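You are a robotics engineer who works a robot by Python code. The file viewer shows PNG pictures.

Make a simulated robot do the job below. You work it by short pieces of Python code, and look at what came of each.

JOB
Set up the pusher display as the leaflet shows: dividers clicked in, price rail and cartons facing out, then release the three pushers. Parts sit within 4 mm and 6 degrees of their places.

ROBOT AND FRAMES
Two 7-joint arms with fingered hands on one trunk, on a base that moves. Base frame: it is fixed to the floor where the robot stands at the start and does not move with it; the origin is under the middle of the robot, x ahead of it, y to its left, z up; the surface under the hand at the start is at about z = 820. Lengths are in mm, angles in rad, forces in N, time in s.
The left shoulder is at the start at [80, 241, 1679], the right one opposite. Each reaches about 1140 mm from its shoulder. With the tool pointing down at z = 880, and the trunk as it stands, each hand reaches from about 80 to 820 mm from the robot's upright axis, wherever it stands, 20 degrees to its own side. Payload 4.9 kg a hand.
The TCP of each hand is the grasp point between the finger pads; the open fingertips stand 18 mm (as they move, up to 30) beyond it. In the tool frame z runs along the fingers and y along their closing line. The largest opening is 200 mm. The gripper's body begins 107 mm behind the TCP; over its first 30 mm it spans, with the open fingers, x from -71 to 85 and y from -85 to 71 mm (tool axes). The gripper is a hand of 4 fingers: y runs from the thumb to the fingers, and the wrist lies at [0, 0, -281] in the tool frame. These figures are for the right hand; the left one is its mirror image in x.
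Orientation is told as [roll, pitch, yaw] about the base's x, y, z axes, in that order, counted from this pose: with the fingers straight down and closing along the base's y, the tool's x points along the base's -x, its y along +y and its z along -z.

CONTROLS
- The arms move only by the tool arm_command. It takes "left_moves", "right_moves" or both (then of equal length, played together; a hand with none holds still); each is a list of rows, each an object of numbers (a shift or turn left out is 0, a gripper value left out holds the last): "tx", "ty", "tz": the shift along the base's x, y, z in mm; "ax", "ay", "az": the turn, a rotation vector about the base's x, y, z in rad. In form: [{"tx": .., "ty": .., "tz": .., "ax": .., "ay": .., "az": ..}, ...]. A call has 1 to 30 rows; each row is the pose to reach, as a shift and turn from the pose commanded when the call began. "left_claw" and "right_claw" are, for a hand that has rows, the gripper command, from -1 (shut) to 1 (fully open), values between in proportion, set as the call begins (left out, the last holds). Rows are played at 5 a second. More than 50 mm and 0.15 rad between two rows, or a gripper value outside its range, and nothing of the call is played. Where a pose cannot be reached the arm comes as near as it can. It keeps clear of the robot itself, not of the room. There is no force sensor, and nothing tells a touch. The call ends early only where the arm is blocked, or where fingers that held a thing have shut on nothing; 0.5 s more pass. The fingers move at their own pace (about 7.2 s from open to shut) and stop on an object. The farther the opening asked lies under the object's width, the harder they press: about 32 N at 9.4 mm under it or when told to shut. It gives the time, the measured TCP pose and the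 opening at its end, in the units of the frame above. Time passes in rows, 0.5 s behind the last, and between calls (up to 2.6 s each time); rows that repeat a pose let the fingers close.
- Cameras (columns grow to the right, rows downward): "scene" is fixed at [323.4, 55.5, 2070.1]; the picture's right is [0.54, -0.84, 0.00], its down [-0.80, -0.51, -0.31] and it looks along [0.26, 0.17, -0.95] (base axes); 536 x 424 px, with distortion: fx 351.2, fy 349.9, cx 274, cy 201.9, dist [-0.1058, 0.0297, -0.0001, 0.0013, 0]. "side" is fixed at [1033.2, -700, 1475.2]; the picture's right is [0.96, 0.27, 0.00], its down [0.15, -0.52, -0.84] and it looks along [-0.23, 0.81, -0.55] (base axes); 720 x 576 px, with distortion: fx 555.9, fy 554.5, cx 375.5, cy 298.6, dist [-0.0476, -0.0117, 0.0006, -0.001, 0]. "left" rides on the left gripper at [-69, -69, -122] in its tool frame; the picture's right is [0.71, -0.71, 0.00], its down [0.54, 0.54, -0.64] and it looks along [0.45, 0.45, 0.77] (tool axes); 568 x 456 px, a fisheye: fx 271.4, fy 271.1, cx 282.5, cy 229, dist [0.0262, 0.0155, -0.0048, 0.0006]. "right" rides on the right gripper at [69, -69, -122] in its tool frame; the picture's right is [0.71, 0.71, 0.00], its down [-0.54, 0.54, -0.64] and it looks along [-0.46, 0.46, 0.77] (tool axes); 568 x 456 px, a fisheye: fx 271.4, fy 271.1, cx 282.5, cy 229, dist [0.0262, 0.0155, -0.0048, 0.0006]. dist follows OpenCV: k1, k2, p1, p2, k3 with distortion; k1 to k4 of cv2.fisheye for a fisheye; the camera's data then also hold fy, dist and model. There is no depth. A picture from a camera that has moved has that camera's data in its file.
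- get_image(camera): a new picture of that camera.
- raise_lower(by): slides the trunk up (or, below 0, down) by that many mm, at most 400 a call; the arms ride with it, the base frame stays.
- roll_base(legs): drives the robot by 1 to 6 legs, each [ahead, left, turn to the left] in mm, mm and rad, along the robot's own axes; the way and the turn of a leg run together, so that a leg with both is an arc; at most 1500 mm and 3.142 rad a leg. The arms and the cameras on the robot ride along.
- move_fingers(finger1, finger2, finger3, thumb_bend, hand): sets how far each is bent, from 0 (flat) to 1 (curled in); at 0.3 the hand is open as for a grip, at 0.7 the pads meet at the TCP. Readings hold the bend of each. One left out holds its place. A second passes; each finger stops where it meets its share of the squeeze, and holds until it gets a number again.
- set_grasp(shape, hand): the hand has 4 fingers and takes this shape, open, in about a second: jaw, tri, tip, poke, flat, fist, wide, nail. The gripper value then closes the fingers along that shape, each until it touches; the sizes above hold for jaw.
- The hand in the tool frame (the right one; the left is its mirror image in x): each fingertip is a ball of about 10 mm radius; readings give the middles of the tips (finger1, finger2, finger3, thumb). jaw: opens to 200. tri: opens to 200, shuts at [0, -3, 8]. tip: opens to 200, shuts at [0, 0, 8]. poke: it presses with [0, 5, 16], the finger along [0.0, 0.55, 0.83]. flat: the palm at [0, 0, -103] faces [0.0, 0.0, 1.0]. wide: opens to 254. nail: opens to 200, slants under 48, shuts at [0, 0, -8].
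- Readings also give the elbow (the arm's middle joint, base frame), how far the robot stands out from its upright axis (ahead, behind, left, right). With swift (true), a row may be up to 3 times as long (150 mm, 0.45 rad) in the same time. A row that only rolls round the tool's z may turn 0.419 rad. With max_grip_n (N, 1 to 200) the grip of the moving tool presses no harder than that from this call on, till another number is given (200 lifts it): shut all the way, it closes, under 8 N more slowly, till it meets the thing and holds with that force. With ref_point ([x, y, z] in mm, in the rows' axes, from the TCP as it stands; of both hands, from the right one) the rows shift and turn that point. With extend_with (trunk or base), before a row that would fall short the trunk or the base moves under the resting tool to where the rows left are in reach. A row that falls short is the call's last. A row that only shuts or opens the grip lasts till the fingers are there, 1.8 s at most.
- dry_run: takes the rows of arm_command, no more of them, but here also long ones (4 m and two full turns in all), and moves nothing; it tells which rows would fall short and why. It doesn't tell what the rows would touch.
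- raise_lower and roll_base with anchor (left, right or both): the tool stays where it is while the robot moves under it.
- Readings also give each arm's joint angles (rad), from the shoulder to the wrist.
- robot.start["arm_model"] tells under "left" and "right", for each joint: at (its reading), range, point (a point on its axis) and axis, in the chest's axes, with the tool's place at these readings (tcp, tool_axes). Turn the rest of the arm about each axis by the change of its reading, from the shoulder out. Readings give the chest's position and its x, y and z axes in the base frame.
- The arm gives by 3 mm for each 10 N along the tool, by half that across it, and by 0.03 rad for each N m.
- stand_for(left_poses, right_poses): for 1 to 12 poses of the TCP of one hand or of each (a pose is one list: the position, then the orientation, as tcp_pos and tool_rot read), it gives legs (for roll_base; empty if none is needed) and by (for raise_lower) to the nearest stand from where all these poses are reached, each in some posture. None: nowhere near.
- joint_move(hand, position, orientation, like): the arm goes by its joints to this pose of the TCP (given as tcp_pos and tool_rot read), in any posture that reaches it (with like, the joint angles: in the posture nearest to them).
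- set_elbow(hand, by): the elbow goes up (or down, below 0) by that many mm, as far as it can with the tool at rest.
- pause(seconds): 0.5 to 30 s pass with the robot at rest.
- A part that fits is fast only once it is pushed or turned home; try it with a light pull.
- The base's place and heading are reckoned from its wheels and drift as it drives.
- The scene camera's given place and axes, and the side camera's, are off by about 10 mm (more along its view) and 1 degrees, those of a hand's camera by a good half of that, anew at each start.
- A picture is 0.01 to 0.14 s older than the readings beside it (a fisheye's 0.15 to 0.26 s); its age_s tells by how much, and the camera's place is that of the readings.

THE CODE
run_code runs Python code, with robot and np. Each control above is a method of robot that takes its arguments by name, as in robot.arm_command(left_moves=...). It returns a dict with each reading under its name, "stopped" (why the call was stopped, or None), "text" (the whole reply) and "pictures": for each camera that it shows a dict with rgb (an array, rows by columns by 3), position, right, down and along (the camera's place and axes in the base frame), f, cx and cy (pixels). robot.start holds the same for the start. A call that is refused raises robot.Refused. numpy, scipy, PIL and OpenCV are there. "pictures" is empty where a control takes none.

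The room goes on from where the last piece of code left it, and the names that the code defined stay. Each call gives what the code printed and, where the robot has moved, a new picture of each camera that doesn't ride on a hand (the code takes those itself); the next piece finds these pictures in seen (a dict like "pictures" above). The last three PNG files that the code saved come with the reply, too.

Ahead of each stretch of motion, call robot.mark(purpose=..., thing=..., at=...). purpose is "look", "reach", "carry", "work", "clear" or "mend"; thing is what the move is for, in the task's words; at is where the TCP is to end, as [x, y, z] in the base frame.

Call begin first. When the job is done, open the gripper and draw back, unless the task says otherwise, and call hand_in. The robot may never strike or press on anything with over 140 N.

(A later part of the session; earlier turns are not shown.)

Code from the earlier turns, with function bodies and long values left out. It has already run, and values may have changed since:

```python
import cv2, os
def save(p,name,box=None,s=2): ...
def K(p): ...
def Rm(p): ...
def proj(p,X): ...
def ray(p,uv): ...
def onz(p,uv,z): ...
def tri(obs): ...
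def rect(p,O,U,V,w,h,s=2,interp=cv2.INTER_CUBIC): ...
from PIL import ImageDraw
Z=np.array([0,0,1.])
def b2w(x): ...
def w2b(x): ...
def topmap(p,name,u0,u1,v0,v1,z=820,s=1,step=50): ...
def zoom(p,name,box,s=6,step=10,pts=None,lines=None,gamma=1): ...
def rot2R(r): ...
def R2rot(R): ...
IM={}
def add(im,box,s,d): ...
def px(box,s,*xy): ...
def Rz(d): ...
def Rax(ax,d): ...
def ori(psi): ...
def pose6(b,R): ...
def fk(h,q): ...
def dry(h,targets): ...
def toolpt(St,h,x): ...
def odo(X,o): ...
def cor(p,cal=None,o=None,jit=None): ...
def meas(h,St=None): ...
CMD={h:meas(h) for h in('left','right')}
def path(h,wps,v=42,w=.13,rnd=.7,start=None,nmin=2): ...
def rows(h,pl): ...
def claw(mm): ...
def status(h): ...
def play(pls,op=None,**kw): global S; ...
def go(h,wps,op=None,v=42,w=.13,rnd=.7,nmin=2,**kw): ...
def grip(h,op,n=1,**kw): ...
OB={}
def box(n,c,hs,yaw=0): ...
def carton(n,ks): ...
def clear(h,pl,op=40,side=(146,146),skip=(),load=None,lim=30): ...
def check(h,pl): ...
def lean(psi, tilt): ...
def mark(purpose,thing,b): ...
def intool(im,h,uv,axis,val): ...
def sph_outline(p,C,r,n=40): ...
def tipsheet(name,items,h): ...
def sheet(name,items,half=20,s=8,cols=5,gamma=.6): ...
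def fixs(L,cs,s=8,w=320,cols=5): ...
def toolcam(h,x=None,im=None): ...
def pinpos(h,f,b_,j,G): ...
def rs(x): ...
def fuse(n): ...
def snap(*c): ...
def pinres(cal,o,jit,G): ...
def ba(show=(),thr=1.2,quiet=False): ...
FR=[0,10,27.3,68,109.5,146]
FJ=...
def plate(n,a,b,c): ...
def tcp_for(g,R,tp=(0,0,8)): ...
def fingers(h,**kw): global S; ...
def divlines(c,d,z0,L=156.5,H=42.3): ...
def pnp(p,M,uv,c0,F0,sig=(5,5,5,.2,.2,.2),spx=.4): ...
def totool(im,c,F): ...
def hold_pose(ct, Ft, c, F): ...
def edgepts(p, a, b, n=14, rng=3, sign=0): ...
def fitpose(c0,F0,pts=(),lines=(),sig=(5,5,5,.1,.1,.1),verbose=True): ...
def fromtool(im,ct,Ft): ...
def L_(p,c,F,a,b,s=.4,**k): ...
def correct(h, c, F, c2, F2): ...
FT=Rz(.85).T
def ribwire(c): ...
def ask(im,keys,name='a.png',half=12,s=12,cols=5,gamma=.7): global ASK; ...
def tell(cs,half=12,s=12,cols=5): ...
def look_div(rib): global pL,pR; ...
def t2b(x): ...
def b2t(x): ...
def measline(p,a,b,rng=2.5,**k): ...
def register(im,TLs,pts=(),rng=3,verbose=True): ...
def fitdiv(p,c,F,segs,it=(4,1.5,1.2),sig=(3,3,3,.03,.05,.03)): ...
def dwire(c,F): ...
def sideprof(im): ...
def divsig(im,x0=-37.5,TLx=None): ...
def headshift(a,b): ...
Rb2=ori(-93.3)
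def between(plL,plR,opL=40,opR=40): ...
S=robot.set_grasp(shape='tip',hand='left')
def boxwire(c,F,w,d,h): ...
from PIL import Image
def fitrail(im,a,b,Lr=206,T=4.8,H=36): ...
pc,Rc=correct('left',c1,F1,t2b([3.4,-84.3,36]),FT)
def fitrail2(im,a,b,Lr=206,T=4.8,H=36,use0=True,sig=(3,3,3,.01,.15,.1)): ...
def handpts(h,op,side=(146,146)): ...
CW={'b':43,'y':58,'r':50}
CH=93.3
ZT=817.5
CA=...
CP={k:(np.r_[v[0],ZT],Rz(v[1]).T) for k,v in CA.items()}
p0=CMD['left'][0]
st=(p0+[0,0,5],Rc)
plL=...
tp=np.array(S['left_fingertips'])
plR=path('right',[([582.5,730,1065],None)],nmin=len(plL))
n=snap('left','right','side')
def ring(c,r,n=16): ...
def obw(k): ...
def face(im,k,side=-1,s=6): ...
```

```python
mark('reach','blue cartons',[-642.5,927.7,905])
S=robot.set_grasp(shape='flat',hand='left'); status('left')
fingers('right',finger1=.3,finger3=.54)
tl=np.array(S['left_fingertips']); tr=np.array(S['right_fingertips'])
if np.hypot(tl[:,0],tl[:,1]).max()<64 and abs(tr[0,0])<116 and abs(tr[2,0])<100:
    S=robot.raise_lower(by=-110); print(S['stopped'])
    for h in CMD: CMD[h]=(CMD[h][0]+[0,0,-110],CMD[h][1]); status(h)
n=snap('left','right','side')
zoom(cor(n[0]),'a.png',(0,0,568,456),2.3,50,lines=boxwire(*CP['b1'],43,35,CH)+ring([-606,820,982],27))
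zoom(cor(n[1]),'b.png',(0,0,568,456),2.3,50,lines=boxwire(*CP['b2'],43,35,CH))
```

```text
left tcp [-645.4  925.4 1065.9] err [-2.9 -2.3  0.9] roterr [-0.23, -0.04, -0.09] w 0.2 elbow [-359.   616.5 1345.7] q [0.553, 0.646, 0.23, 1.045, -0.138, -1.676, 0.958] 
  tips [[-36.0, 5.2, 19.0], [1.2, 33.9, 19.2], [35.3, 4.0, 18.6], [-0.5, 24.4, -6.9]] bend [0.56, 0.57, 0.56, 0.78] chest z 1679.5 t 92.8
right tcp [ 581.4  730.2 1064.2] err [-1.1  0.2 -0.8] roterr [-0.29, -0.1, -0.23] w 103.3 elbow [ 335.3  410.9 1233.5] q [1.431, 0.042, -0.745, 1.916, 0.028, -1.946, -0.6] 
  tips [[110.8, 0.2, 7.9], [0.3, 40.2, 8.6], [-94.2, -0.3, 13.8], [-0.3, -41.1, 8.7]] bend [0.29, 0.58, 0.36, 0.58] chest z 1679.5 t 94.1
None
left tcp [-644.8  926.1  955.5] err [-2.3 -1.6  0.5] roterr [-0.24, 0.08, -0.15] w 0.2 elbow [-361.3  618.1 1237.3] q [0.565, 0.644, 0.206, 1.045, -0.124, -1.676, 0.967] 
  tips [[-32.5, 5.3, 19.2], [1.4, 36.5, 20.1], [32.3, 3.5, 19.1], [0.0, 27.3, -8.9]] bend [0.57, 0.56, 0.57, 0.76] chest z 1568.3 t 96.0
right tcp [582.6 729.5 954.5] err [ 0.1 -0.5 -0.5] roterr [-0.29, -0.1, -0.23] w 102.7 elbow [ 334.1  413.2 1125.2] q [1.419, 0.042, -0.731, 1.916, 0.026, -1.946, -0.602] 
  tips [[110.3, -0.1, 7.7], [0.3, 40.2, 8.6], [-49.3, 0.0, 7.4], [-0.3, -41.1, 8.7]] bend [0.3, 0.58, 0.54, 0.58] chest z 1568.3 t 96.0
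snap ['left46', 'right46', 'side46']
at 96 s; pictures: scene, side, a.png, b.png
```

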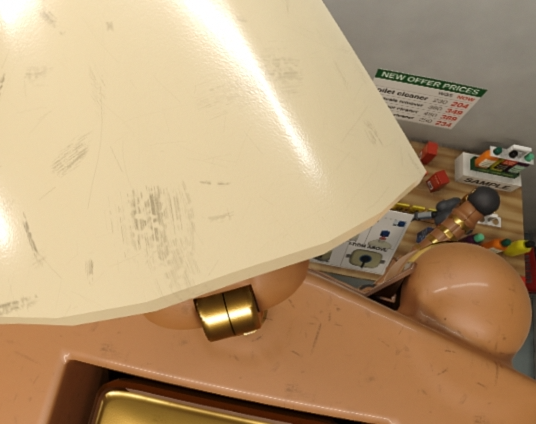

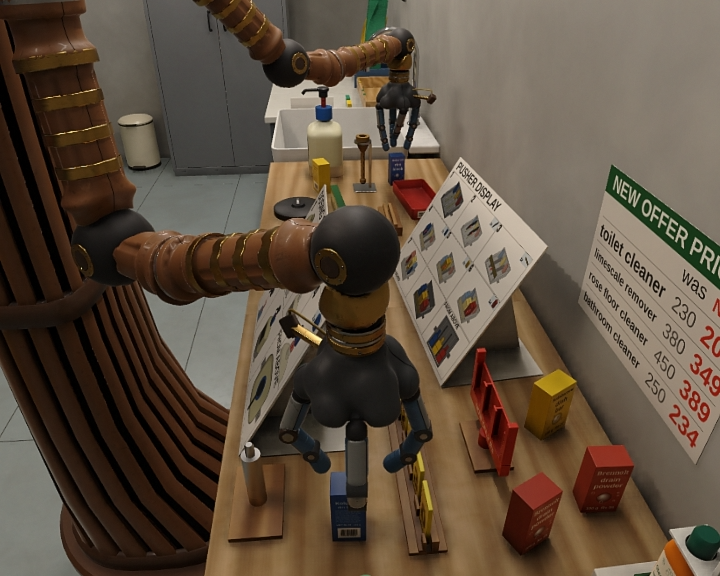

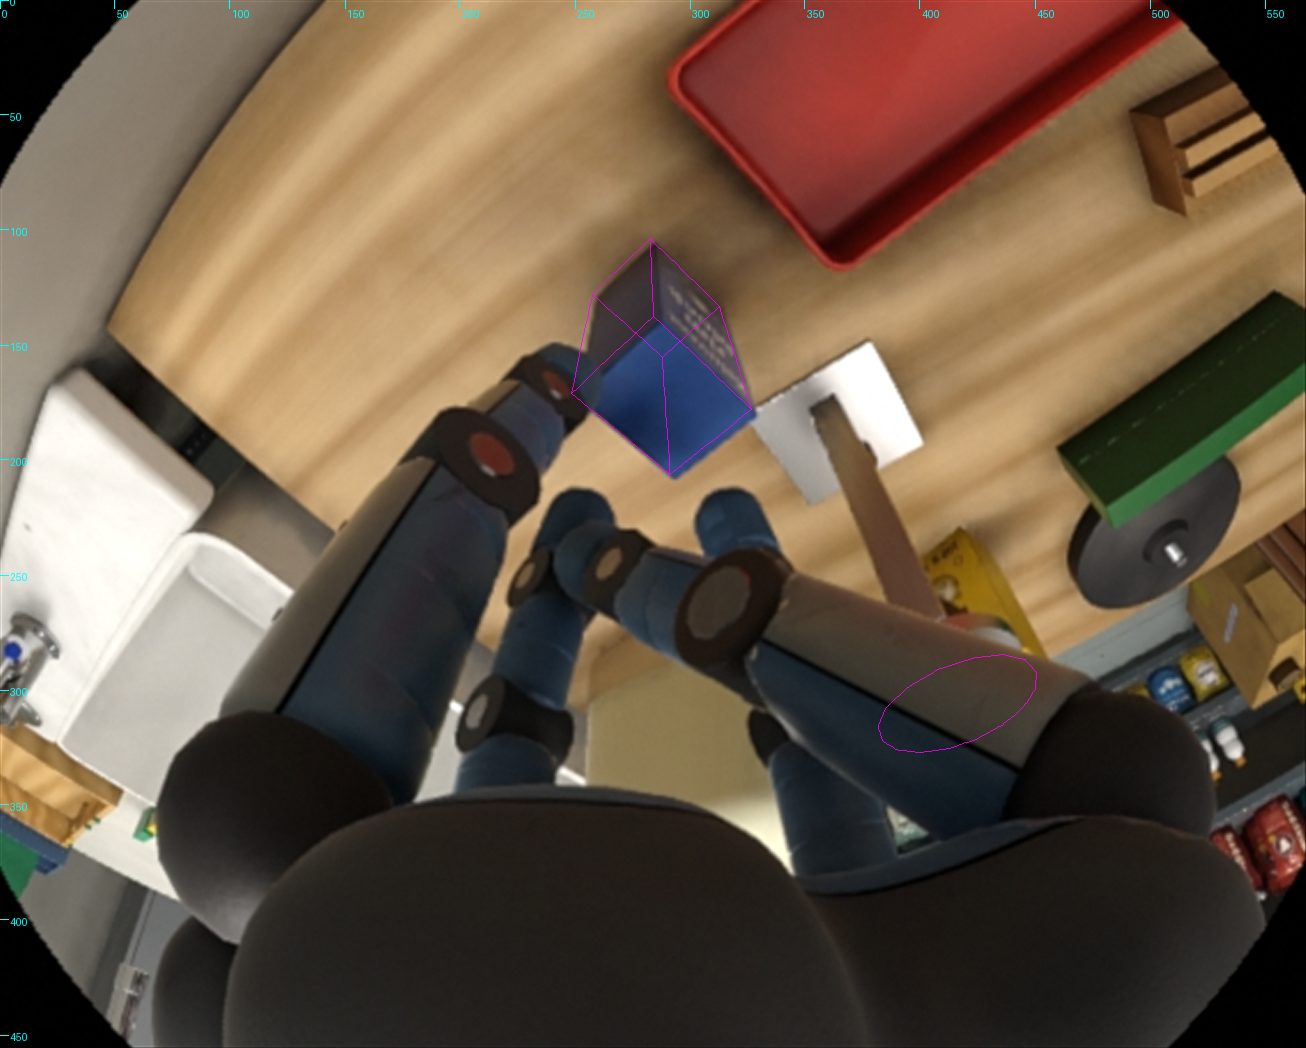

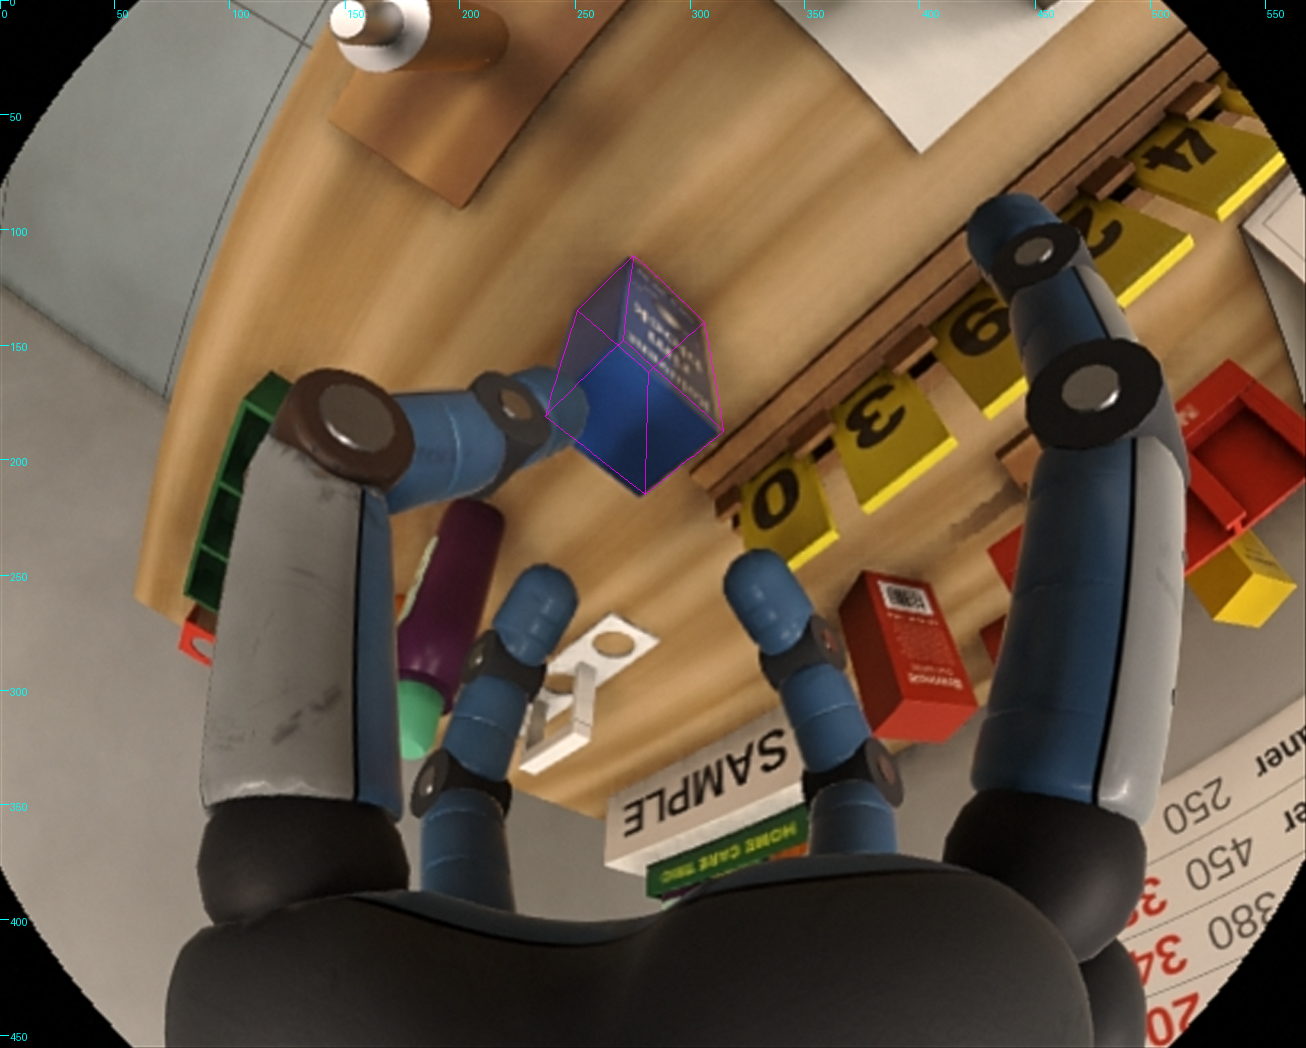

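```python
def handmask(im,pad=2.5):
    h=IM[im]['cam']; p=cor(im); M=np.zeros(p['rgb'].shape[:2],np.uint8)
    if h not in CMD: return M
    p=cor(im,jit={im:np.zeros(6)})
    t=np.array(IM[im]['S'][h+'_fingertips']); r=np.hypot(t[:,0],t[:,1])
    nm,c,rr=handpts(h,(r[1],r[3]),(r[0],r[2]))
    W=IM[im]['tcp']+c@IM[im]['toolR'].T
    for n_,X,r_ in zip(nm,W,rr):
        if n_[:2] in('f1','f2','f3','th'):
            d=np.linalg.norm(X-p['position']); q=proj(p,X)[0]
            if np.isfinite(q).all() and abs(q).max()<2000: cv2.circle(M,(int(q[0]),int(q[1])),int(p['f']*np.arcsin(min(.9,(r_+pad)/d))),1,-1)
    return M
def cedges(p,c,F,w,d=35,h=93.3):
    cam=(w2b(p['position'])-c)@F.T; hs=np.array([w/2,d/2,h/2]); cam=cam-[0,0,h/2]; E=[]
    for ax in range(3):
        o=[i for i in range(3) if i!=ax]
        for s0 in(-1,1):
            for s1 in(-1,1):
                if cam[o[0]]*s0>hs[o[0]] or cam[o[1]]*s1>hs[o[1]]:
                    m=np.zeros(3); m[o[0]]=s0*hs[o[0]]; m[o[1]]=s1*hs[o[1]]; e=np.zeros(3); e[ax]=hs[ax]-3
                    E.append((m-e+[0,0,h/2],m+e+[0,0,h/2]))
    return E
def cfit(ims,c,F,w,sig=(3,3,1,.002,.002,.06),zmin=-1,rngs=(4,2,1.3),out='a.png',d=35,half=70,masks=None,skip=None):
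    c0,F0=c,F; MK={i:(masks or {}).get(i,handmask(i)) for i in ims}
    for r_ in rngs:
        Ls=[]; dbg={i:[] for i in ims}
        for i in ims:
            p=cor(i)
            for a,b in cedges(p,c,F,w,d):
                if b[2]<zmin or (skip and skip(a,b)): continue
                a=a.copy(); a[2]=max(a[2],zmin)
                uv=edgepts(p,c+a@F,c+b@F,n=10,rng=r_)
                if len(uv): uv=uv[[0<=q[0]<MK[i].shape[1]-1 and 0<=q[1]<MK[i].shape[0]-1 and not MK[i][int(q[1]+.5),int(q[0]+.5)] for q in uv]]
                if len(uv)>=3: Ls.append((p,a,b,uv,.35)); dbg[i].append(uv)
        c,F=fitpose(c0,F0,lines=Ls,sig=sig,verbose=r_==rngs[-1])
    T=[]; s=min(9,1400/len(ims)/2/half)
    for i in ims:
        q=np.round(proj(cor(i),b2w(c+F[2]*55))[0]); bx=(q[0]-half,q[1]-half,q[0]+half,q[1]+half)
        t=zoom(cor(i),None,bx,s,20,lines=[(b2w(c+a@F),b2w(c+b@F)) for a,b in cedges(cor(i),c,F,w,d)],gamma=.7); dr=ImageDraw.Draw(t)
        for uv in dbg[i]:
            for x,y in (uv-bx[:2])*s: dr.ellipse([x-1.5,y-1.5,x+1.5,y+1.5],fill=(0,255,0))
        T.append(np.array(t))
    if out: Image.fromarray(np.concatenate(T,1)).save(out)
    return c,F
def ang(F): return np.degrees([np.arctan2(F[0,1],F[0,0]),np.arcsin(F[2]@FT[0]),np.arcsin(F[2]@FT[1])])
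c,F=cfit(['left45','left46'],*CP['b1'],43,half=55); print(c,ang(F)); cb1=(c,F)
c,F=cfit(['right45','right46'],*CP['b2'],43,out='b.png',half=55); print(c,ang(F)); cb2=(c,F)
for i in('left46','right46'): print(w2b(IM[i]['tcp'])-CMD[i[:-2]][0])
```

```text
fit shift [-1.3 -1.2  2.6] rot [-0.  -0.2 -1.1] sd [0.2 0.1 0.4 0.1 0.1 0.2] res [3.4 3.5 2.8 0.5 1.2 1.2 0.9 1.  1.2 2.6 2.3 0.7 0.5 0.6 1.  0.8 1.1 0.7]
[-641.1  926.6  820.1] [97.9 -0.  -0.2]
fit shift [1.5 1.3 1.5] rot [ 0.  -0.2  0.1] sd [0.2 0.2 0.4 0.1 0.1 0.2] res [0.6 3.6 3.  4.1 1.6 2.4 3.3 3.7 2.6 3.5 2.2 1.3 0.8 1.7 3.4 1.8 3.  1.1]
[583.7 717.  819. ] [-93.2   0.    0.2]
[-1.9 -1.8 -0.2]
[-0.5 -0.3 -1.5]
at 96 s; pictures: a.png, b.png
```

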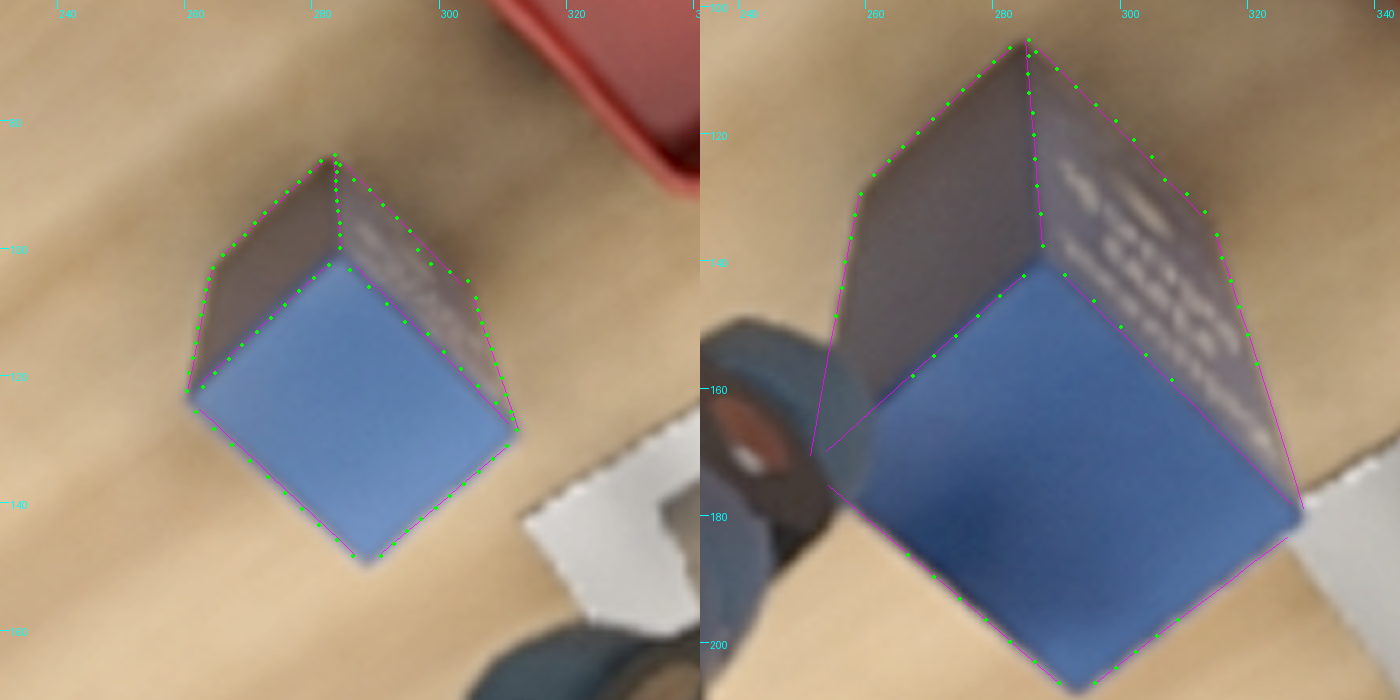

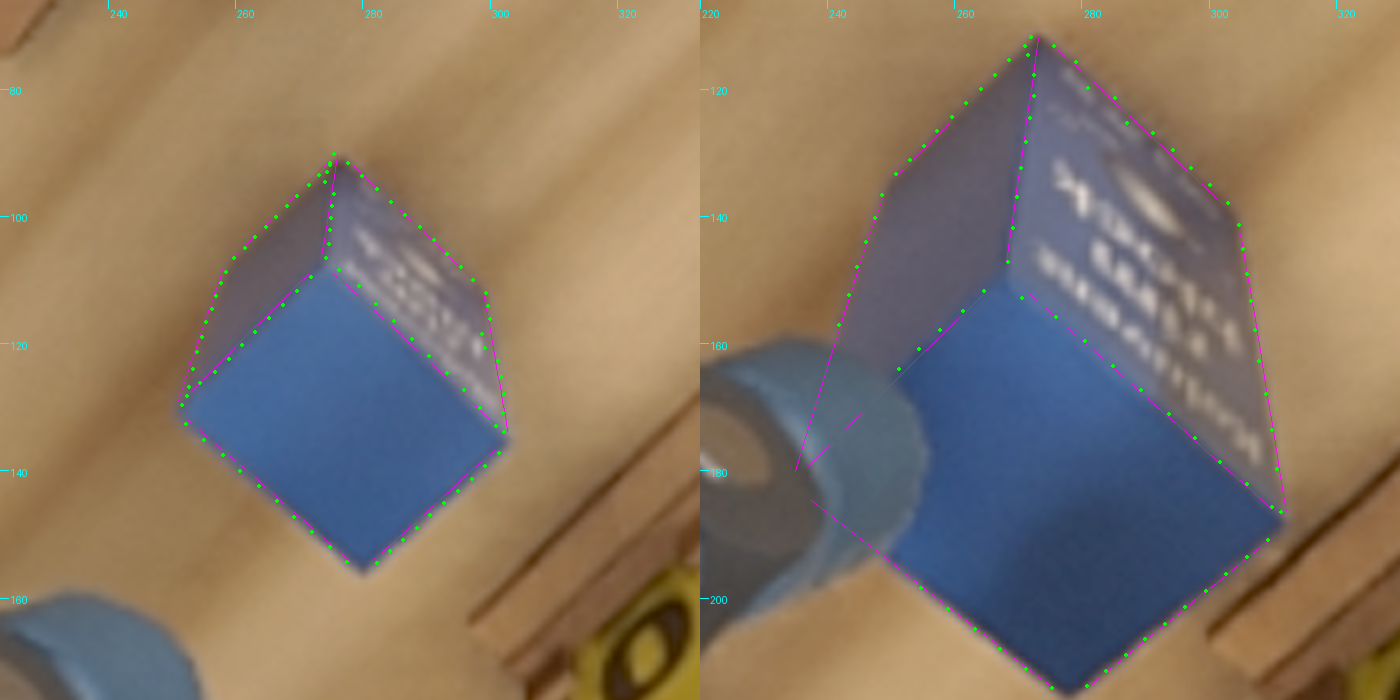

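```python
fingers('left',finger1=.54,finger2=.585,thumb_bend=.585)
gL=cb1[0]+np.array([-4.5,0,87])@cb1[1]+[1.9,1.8,0]; RgL=ori(7.9)
gR=cb2[0]+np.array([0,0,87])@cb2[1]+[.5,.3,1]; RgR=ori(-93.2)
plL=path('left',[(gL+[0,0,36],RgL),(gL,RgL)],v=14); plR=path('right',[(gR+[0,0,36],RgR),(gR,RgR)],v=14,nmin=len(plL))
print(gL,gR,len(plL),len(plR))
assert S['left_fingertips'][3][1]<-10
play({'left':plL,'right':plR},max_grip_n=18)
n=snap('left','right')
zoom(cor(n[0]),'a.png',(130,60,450,340),3.3,50,lines=boxwire(*cb1,43,35,CH))
zoom(cor(n[1]),'b.png',(130,60,450,340),3.3,50,lines=boxwire(*cb2,43,35,CH))
```

```text
left tcp [-644.8  926.2  955.1] err [-2.3 -1.5  0.1] roterr [-0.23, -0.04, -0.09] w 45.8 elbow [-361.3  618.1 1237.3] q [0.565, 0.644, 0.206, 1.044, -0.124, -1.676, 0.969] 
  tips [[-56.8, 0.8, 17.7], [0.4, 57.9, 17.1], [32.3, 3.5, 19.1], [0.2, -19.9, 11.8]] bend [0.49, 0.49, 0.57, 0.7] chest z 1568.2 t 97.3
[-638.6  923.7  907.1] [584.2 717.6 907. ] 6 6
left tcp [-640.3  922.   907.2] err [-1.7 -1.7  0.1] roterr [0.29, -0.02, 0.09] w 56.0 elbow [-360.1  611.9 1232.8] q [0.569, 0.628, 0.209, 0.955, -0.119, -1.566, 0.956] 
  tips [[-56.1, 0.4, 11.9], [0.0, 41.2, 8.8], [32.3, 3.5, 19.1], [-0.5, -42.5, 9.9]] bend [0.51, 0.57, 0.57, 0.58] chest z 1568.2 t 99.2
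right tcp [584.  717.2 906. ] err [-0.2 -0.4 -1. ] roterr [-0.41, -0.09, -0.33] w 102.7 elbow [ 312.9  407.4 1119.8] q [1.428, -0.012, -0.695, 1.841, -0.01, -1.833, -0.661] 
  tips [[110.3, -0.1, 7.7], [0.3, 40.2, 8.6], [-49.3, 0.0, 7.4], [-0.3, -41.1, 8.7]] bend [0.3, 0.58, 0.54, 0.58] chest z 1568.2 t 99.2
snap ['left47', 'right47']
at 99 s; pictures: scene, side, a.png, b.png
```

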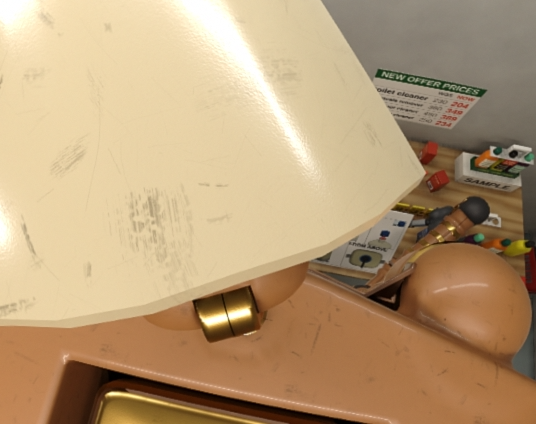

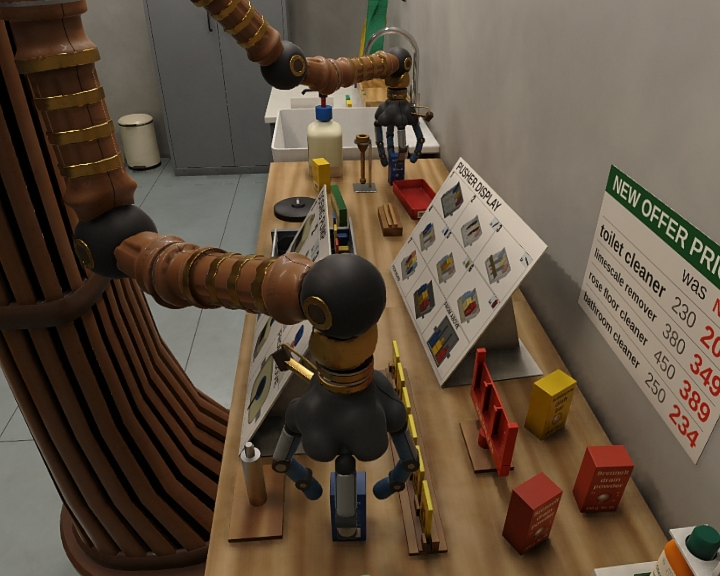

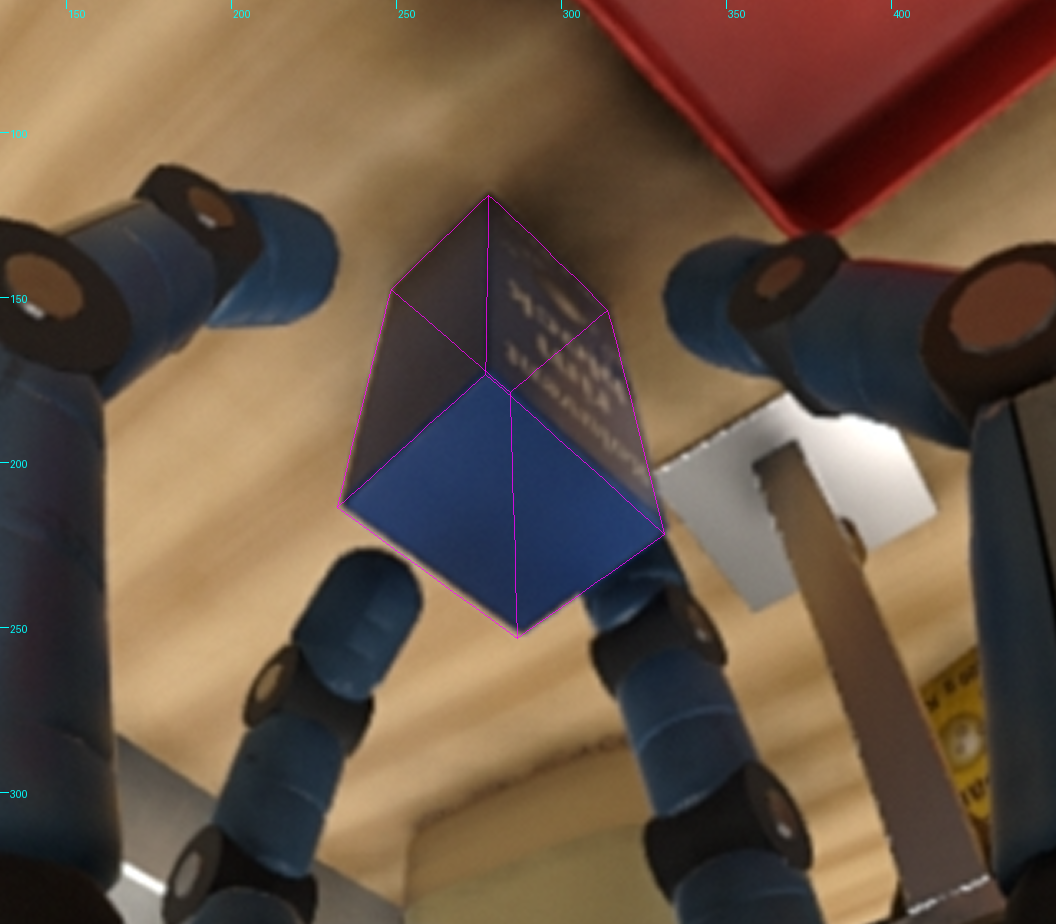

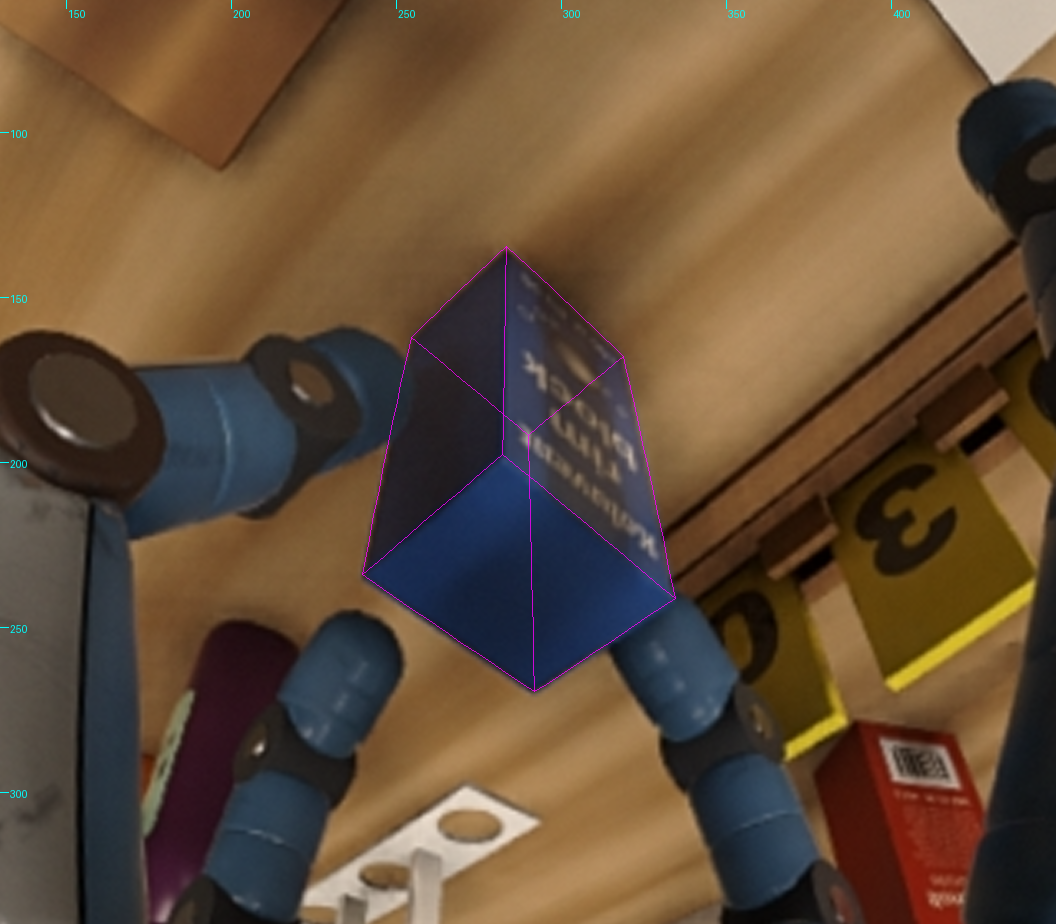

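```python
fingers('left',finger2=.65,thumb_bend=.65)
fingers('right',finger2=.632,thumb_bend=.632)
status('left')
n=snap('left','right')
c,F=cfit([n[0]],*cb1,43,sig=(3,3,1.5,.05,.05,.06),half=85); print(c,ang(F))
c,F=cfit([n[1]],*cb2,43,sig=(3,3,1.5,.05,.05,.06),out='b.png',half=85); print(c,ang(F))
```

```text
left tcp [-640.2  922.1  907. ] err [-1.5 -1.6 -0.1] roterr [0.29, -0.02, 0.09] w 40.2 elbow [-360.1  611.9 1232.8] q [0.569, 0.628, 0.209, 0.955, -0.119, -1.566, 0.956] 
  tips [[-50.1, 0.2, 7.8], [0.4, 26.9, 10.4], [32.3, 3.5, 19.1], [0.2, -24.1, 9.1]] bend [0.54, 0.62, 0.57, 0.65] chest z 1568.2 t 100.5
right tcp [583.3 718.8 907.4] err [-1.   1.2  0.4] roterr [-0.29, -0.1, -0.33] w 98.8 elbow [ 313.9  409.5 1121.8] q [1.429, -0.012, -0.695, 1.843, -0.01, -1.833, -0.661] 
  tips [[110.3, -0.1, 7.7], [0.0, 30.6, 10.0], [-49.3, 0.0, 7.4], [-0.2, -27.8, 9.0]] bend [0.3, 0.61, 0.54, 0.63] chest z 1568.2 t 101.8
left tcp [-640.3  921.9  906.8] err [-1.7 -1.8 -0.3] roterr [0.29, -0.02, 0.09] w 39.3 elbow [-360.1  611.9 1232.8] q [0.569, 0.628, 0.209, 0.955, -0.119, -1.566, 0.956] 
  tips [[-50.1, 0.2, 7.8], [0.4, 27.7, 10.1], [32.3, 3.5, 19.1], [0.3, -23.0, 7.3]] bend [0.54, 0.62, 0.57, 0.64] chest z 1568.2 t 101.8
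snap ['left48', 'right48']
fit shift [ 0.  -1.2  0.9] rot [-1.9 -0.1  0.5] sd [0.2 0.2 0.3 0.1 0.1 0.2] res [4.2 0.8 0.6 0.4 0.3 2.2 1.3 4.7 1. ]
[-640.   926.8  821. ] [98.4 -1.8 -0.5]
fit shift [-0.8 -0.6  1.4] rot [ 0.  -1.1 -0.2] sd [0.2 0.2 0.3 0.1 0.1 0.2] res [1.1 1.3 1.3 0.6 0.6 1.1 1.2 2.3 0.3]
[583.1 717.9 820.5] [-93.4   0.    1.3]
at 102 s; pictures: scene, side, a.png, b.png
```

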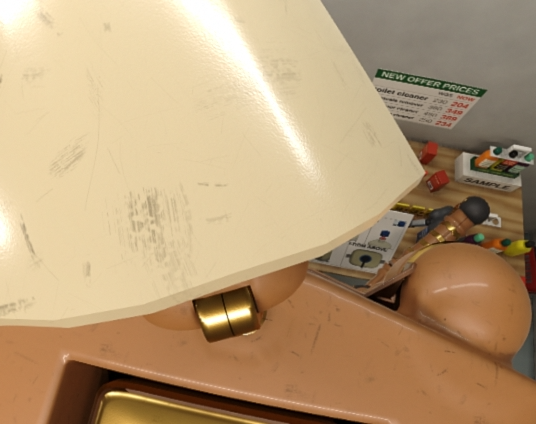

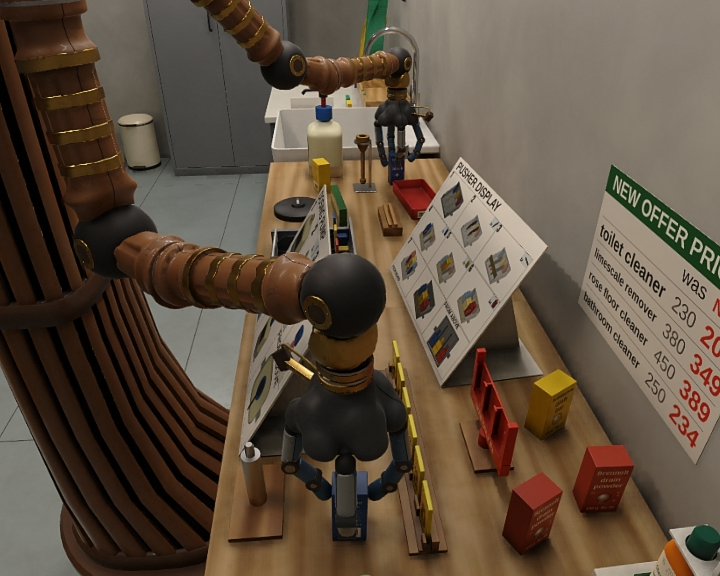

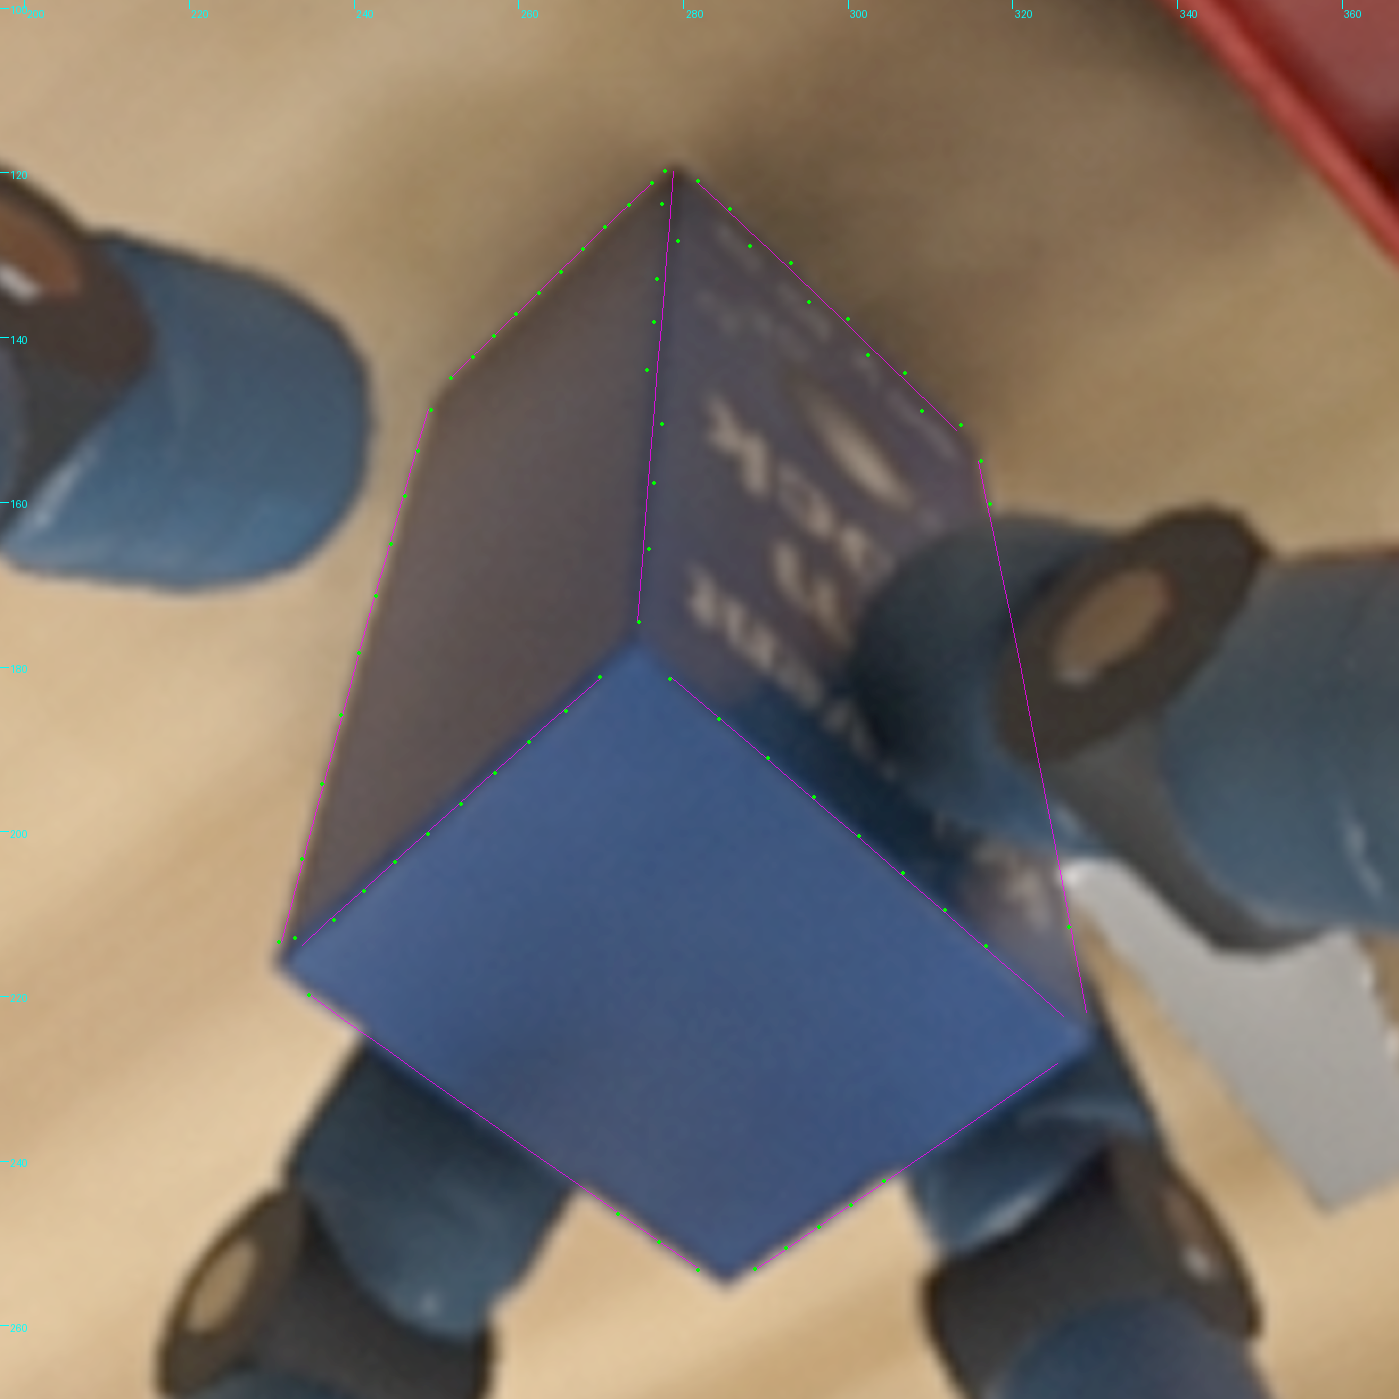

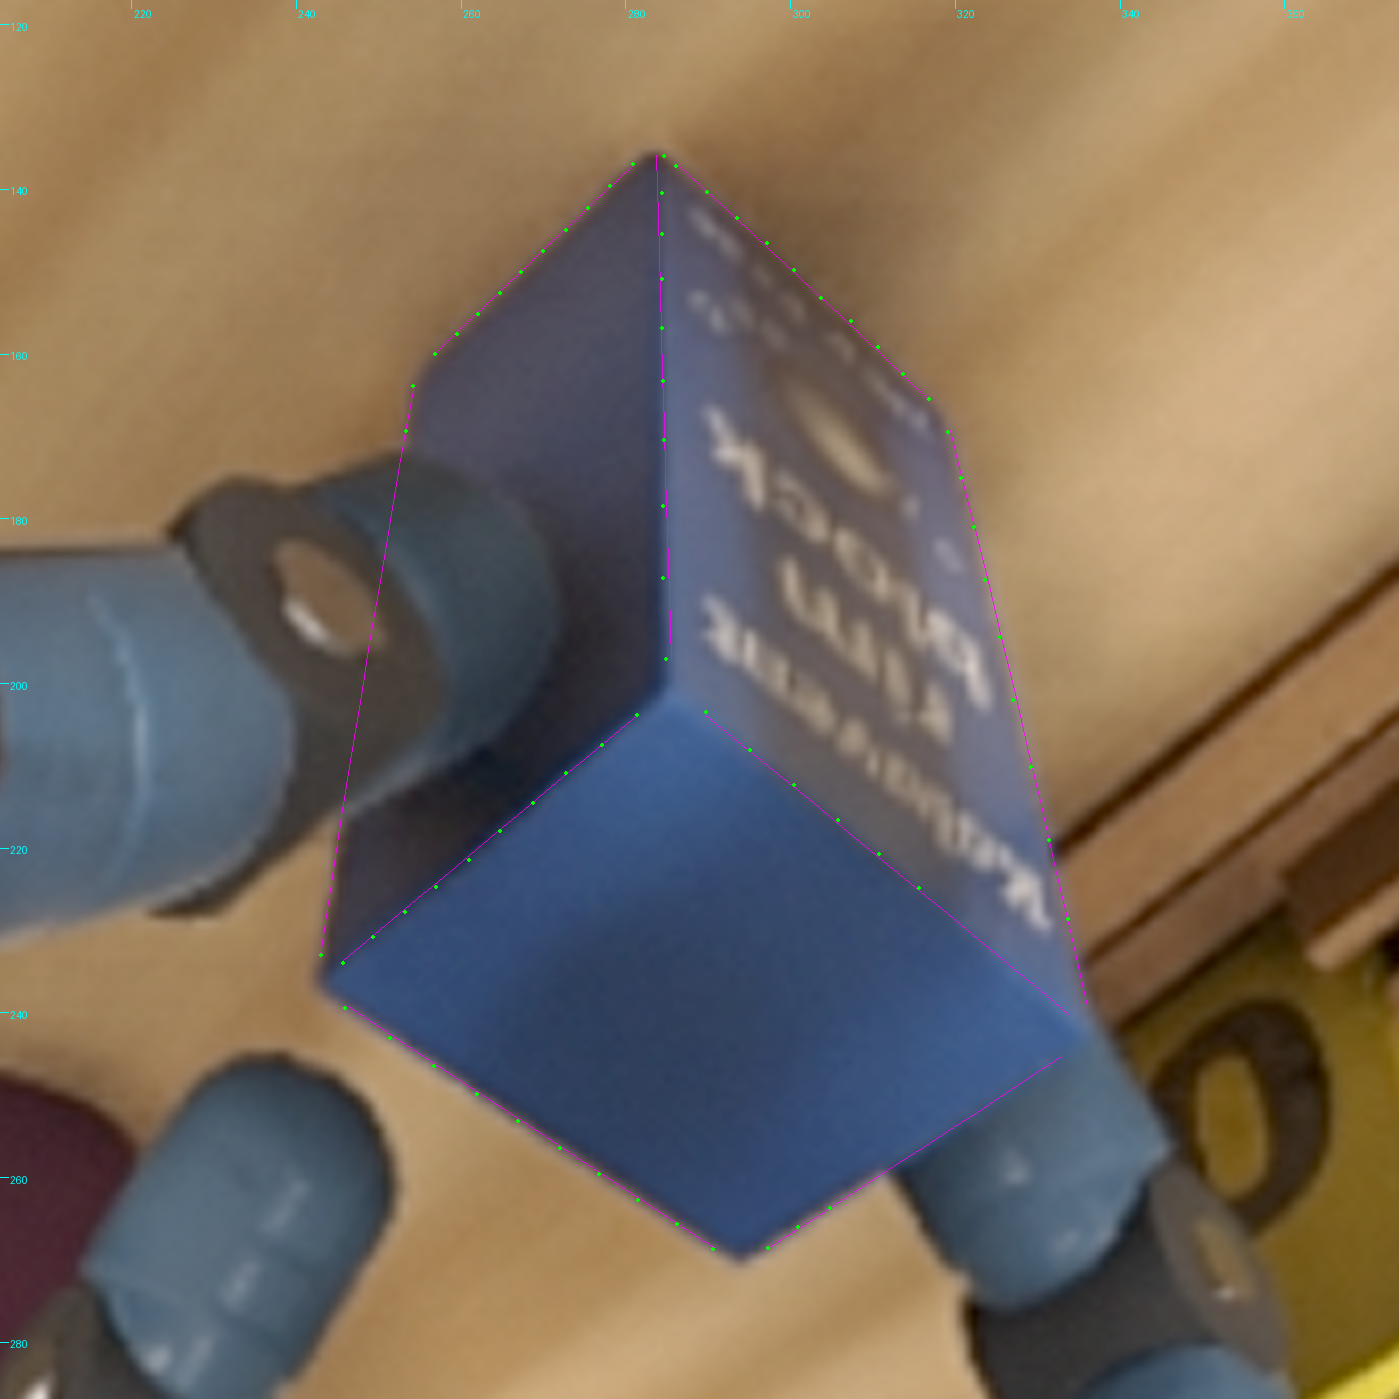

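```python
cL,FL=cfit(['left48'],*cb1,43,sig=(3,3,1.5,.05,.05,.06),out=None); HL=totool('left48',cL,FL)
cR_,FR_=cfit(['right48'],*cb2,43,sig=(3,3,1.5,.05,.05,.06),out=None); HR=totool('right48',cR_,FR_)
def cload(H,w): return np.array([H[0]+np.array([x*w/2,y*17.5,z])@H[1] for x in(-1,0,1) for y in(-1,0,1) for z in np.linspace(0,CH,7) if x or y])
LX={'b':-68.1,'y':-.3,'r':71.2}
ph,Rh=hold_pose(*HL,t2b([LX['b'],-61,52]),FT); print(ph)
p0=CMD['left'][0]
plL=path('left',[(p0+[0,2,45],None),(p0+[25,10,105],None),([-470,880,1035],ori(-28)),([-270,670,1035],ori(-75)),(ph+[-5,5,50],Rh),(ph,Rh)],v=40)
clear('left',plL,op=35,side=(50,33),skip=('b1',),load=cload(HL,43)); check('left',plL)
```

```text
fit shift [ 0.  -1.2  0.9] rot [-1.9 -0.1  0.5] sd [0.2 0.2 0.3 0.1 0.1 0.2] res [4.2 0.8 0.6 0.4 0.3 2.2 1.3 4.7 1. ]
fit shift [-0.8 -0.6  1.4] rot [ 0.  -1.1 -0.2] sd [0.2 0.2 0.3 0.1 0.1 0.2] res [1.1 1.3 1.3 0.6 0.6 1.1 1.2 2.3 0.3]
[-209.   597.7  966. ]
clear 20 {'bench': (20, 'load', 0), 'funnel': (1, 'f3a', 0), 'div1': (9, 'load', 19), 'wallL': (20, 'load', 19), 'rail': (16, 'load', 19)}
every row is in reach
at 102 s; pictures: scene, side
```

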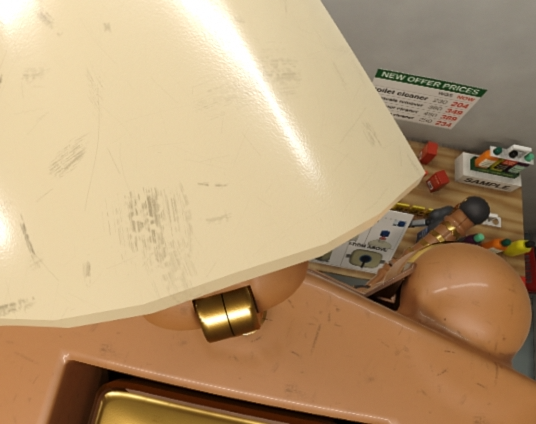

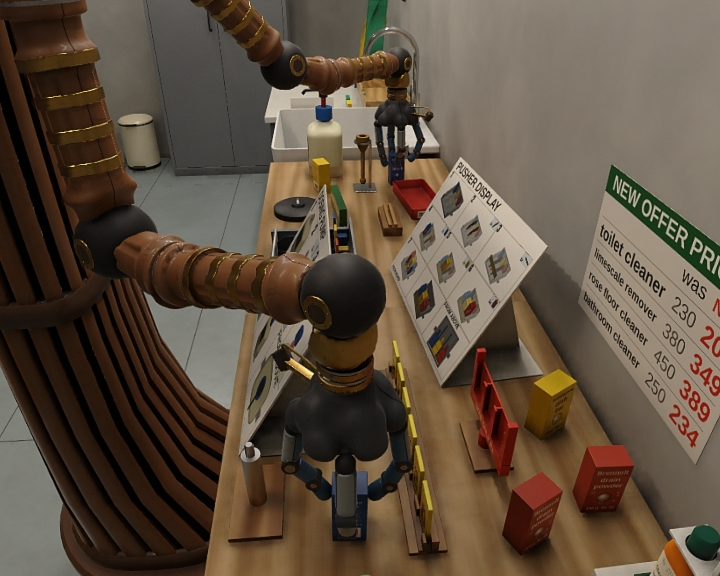

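```python
mark('carry','blue carton',ph+[0,-3,-52])
play({'left':plL})
n=snap('left','side'); im=n[0]
def tw(L): return [(b2w(t2b(x)),b2w(t2b(y))) for x,y in L]
TA=[((-90,-96,0),(95,-96,0)),((4,-50,.2),(4,50,.2)),((-4,-50,.2),(-4,50,.2)),((67.4,-50,.2),(67.4,50,.2)),((75.4,-50,.2),(75.4,50,.2)),((100,-70,32),(100,60,32)),((113,-70,32),(113,60,32)),((-92.6,-70,32),(-92.6,60,32)),((-105.5,-70,32),(-105.5,60,32)),((-98,-81.8,36),(104,-81.8,36)),((-98,-86.6,36),(104,-86.6,36))]
zoom(cor(im),'b.png',(60,0,460,340),3.3,20,lines=tw(TA)+boxwire(*fromtool(im,*HL),43,35,CH),gamma=.7)
```

```text
left tcp [-209.4  596.5  968. ] err [-0.4 -1.1  2. ] roterr [-0.0, 0.07, -0.18] w 39.8 elbow [ 164.6  417.5 1296.8] q [-1.531, 0.991, 2.477, 2.41, -0.51, -1.527, -1.197] 
  tips [[-50.1, 0.2, 7.8], [0.4, 27.7, 10.1], [32.3, 3.5, 19.1], [0.3, -23.0, 7.3]] bend [0.54, 0.62, 0.57, 0.64] chest z 1569.7 t 108.0
snap ['left49', 'side49']
at 108 s; pictures: scene, side, b.png
```

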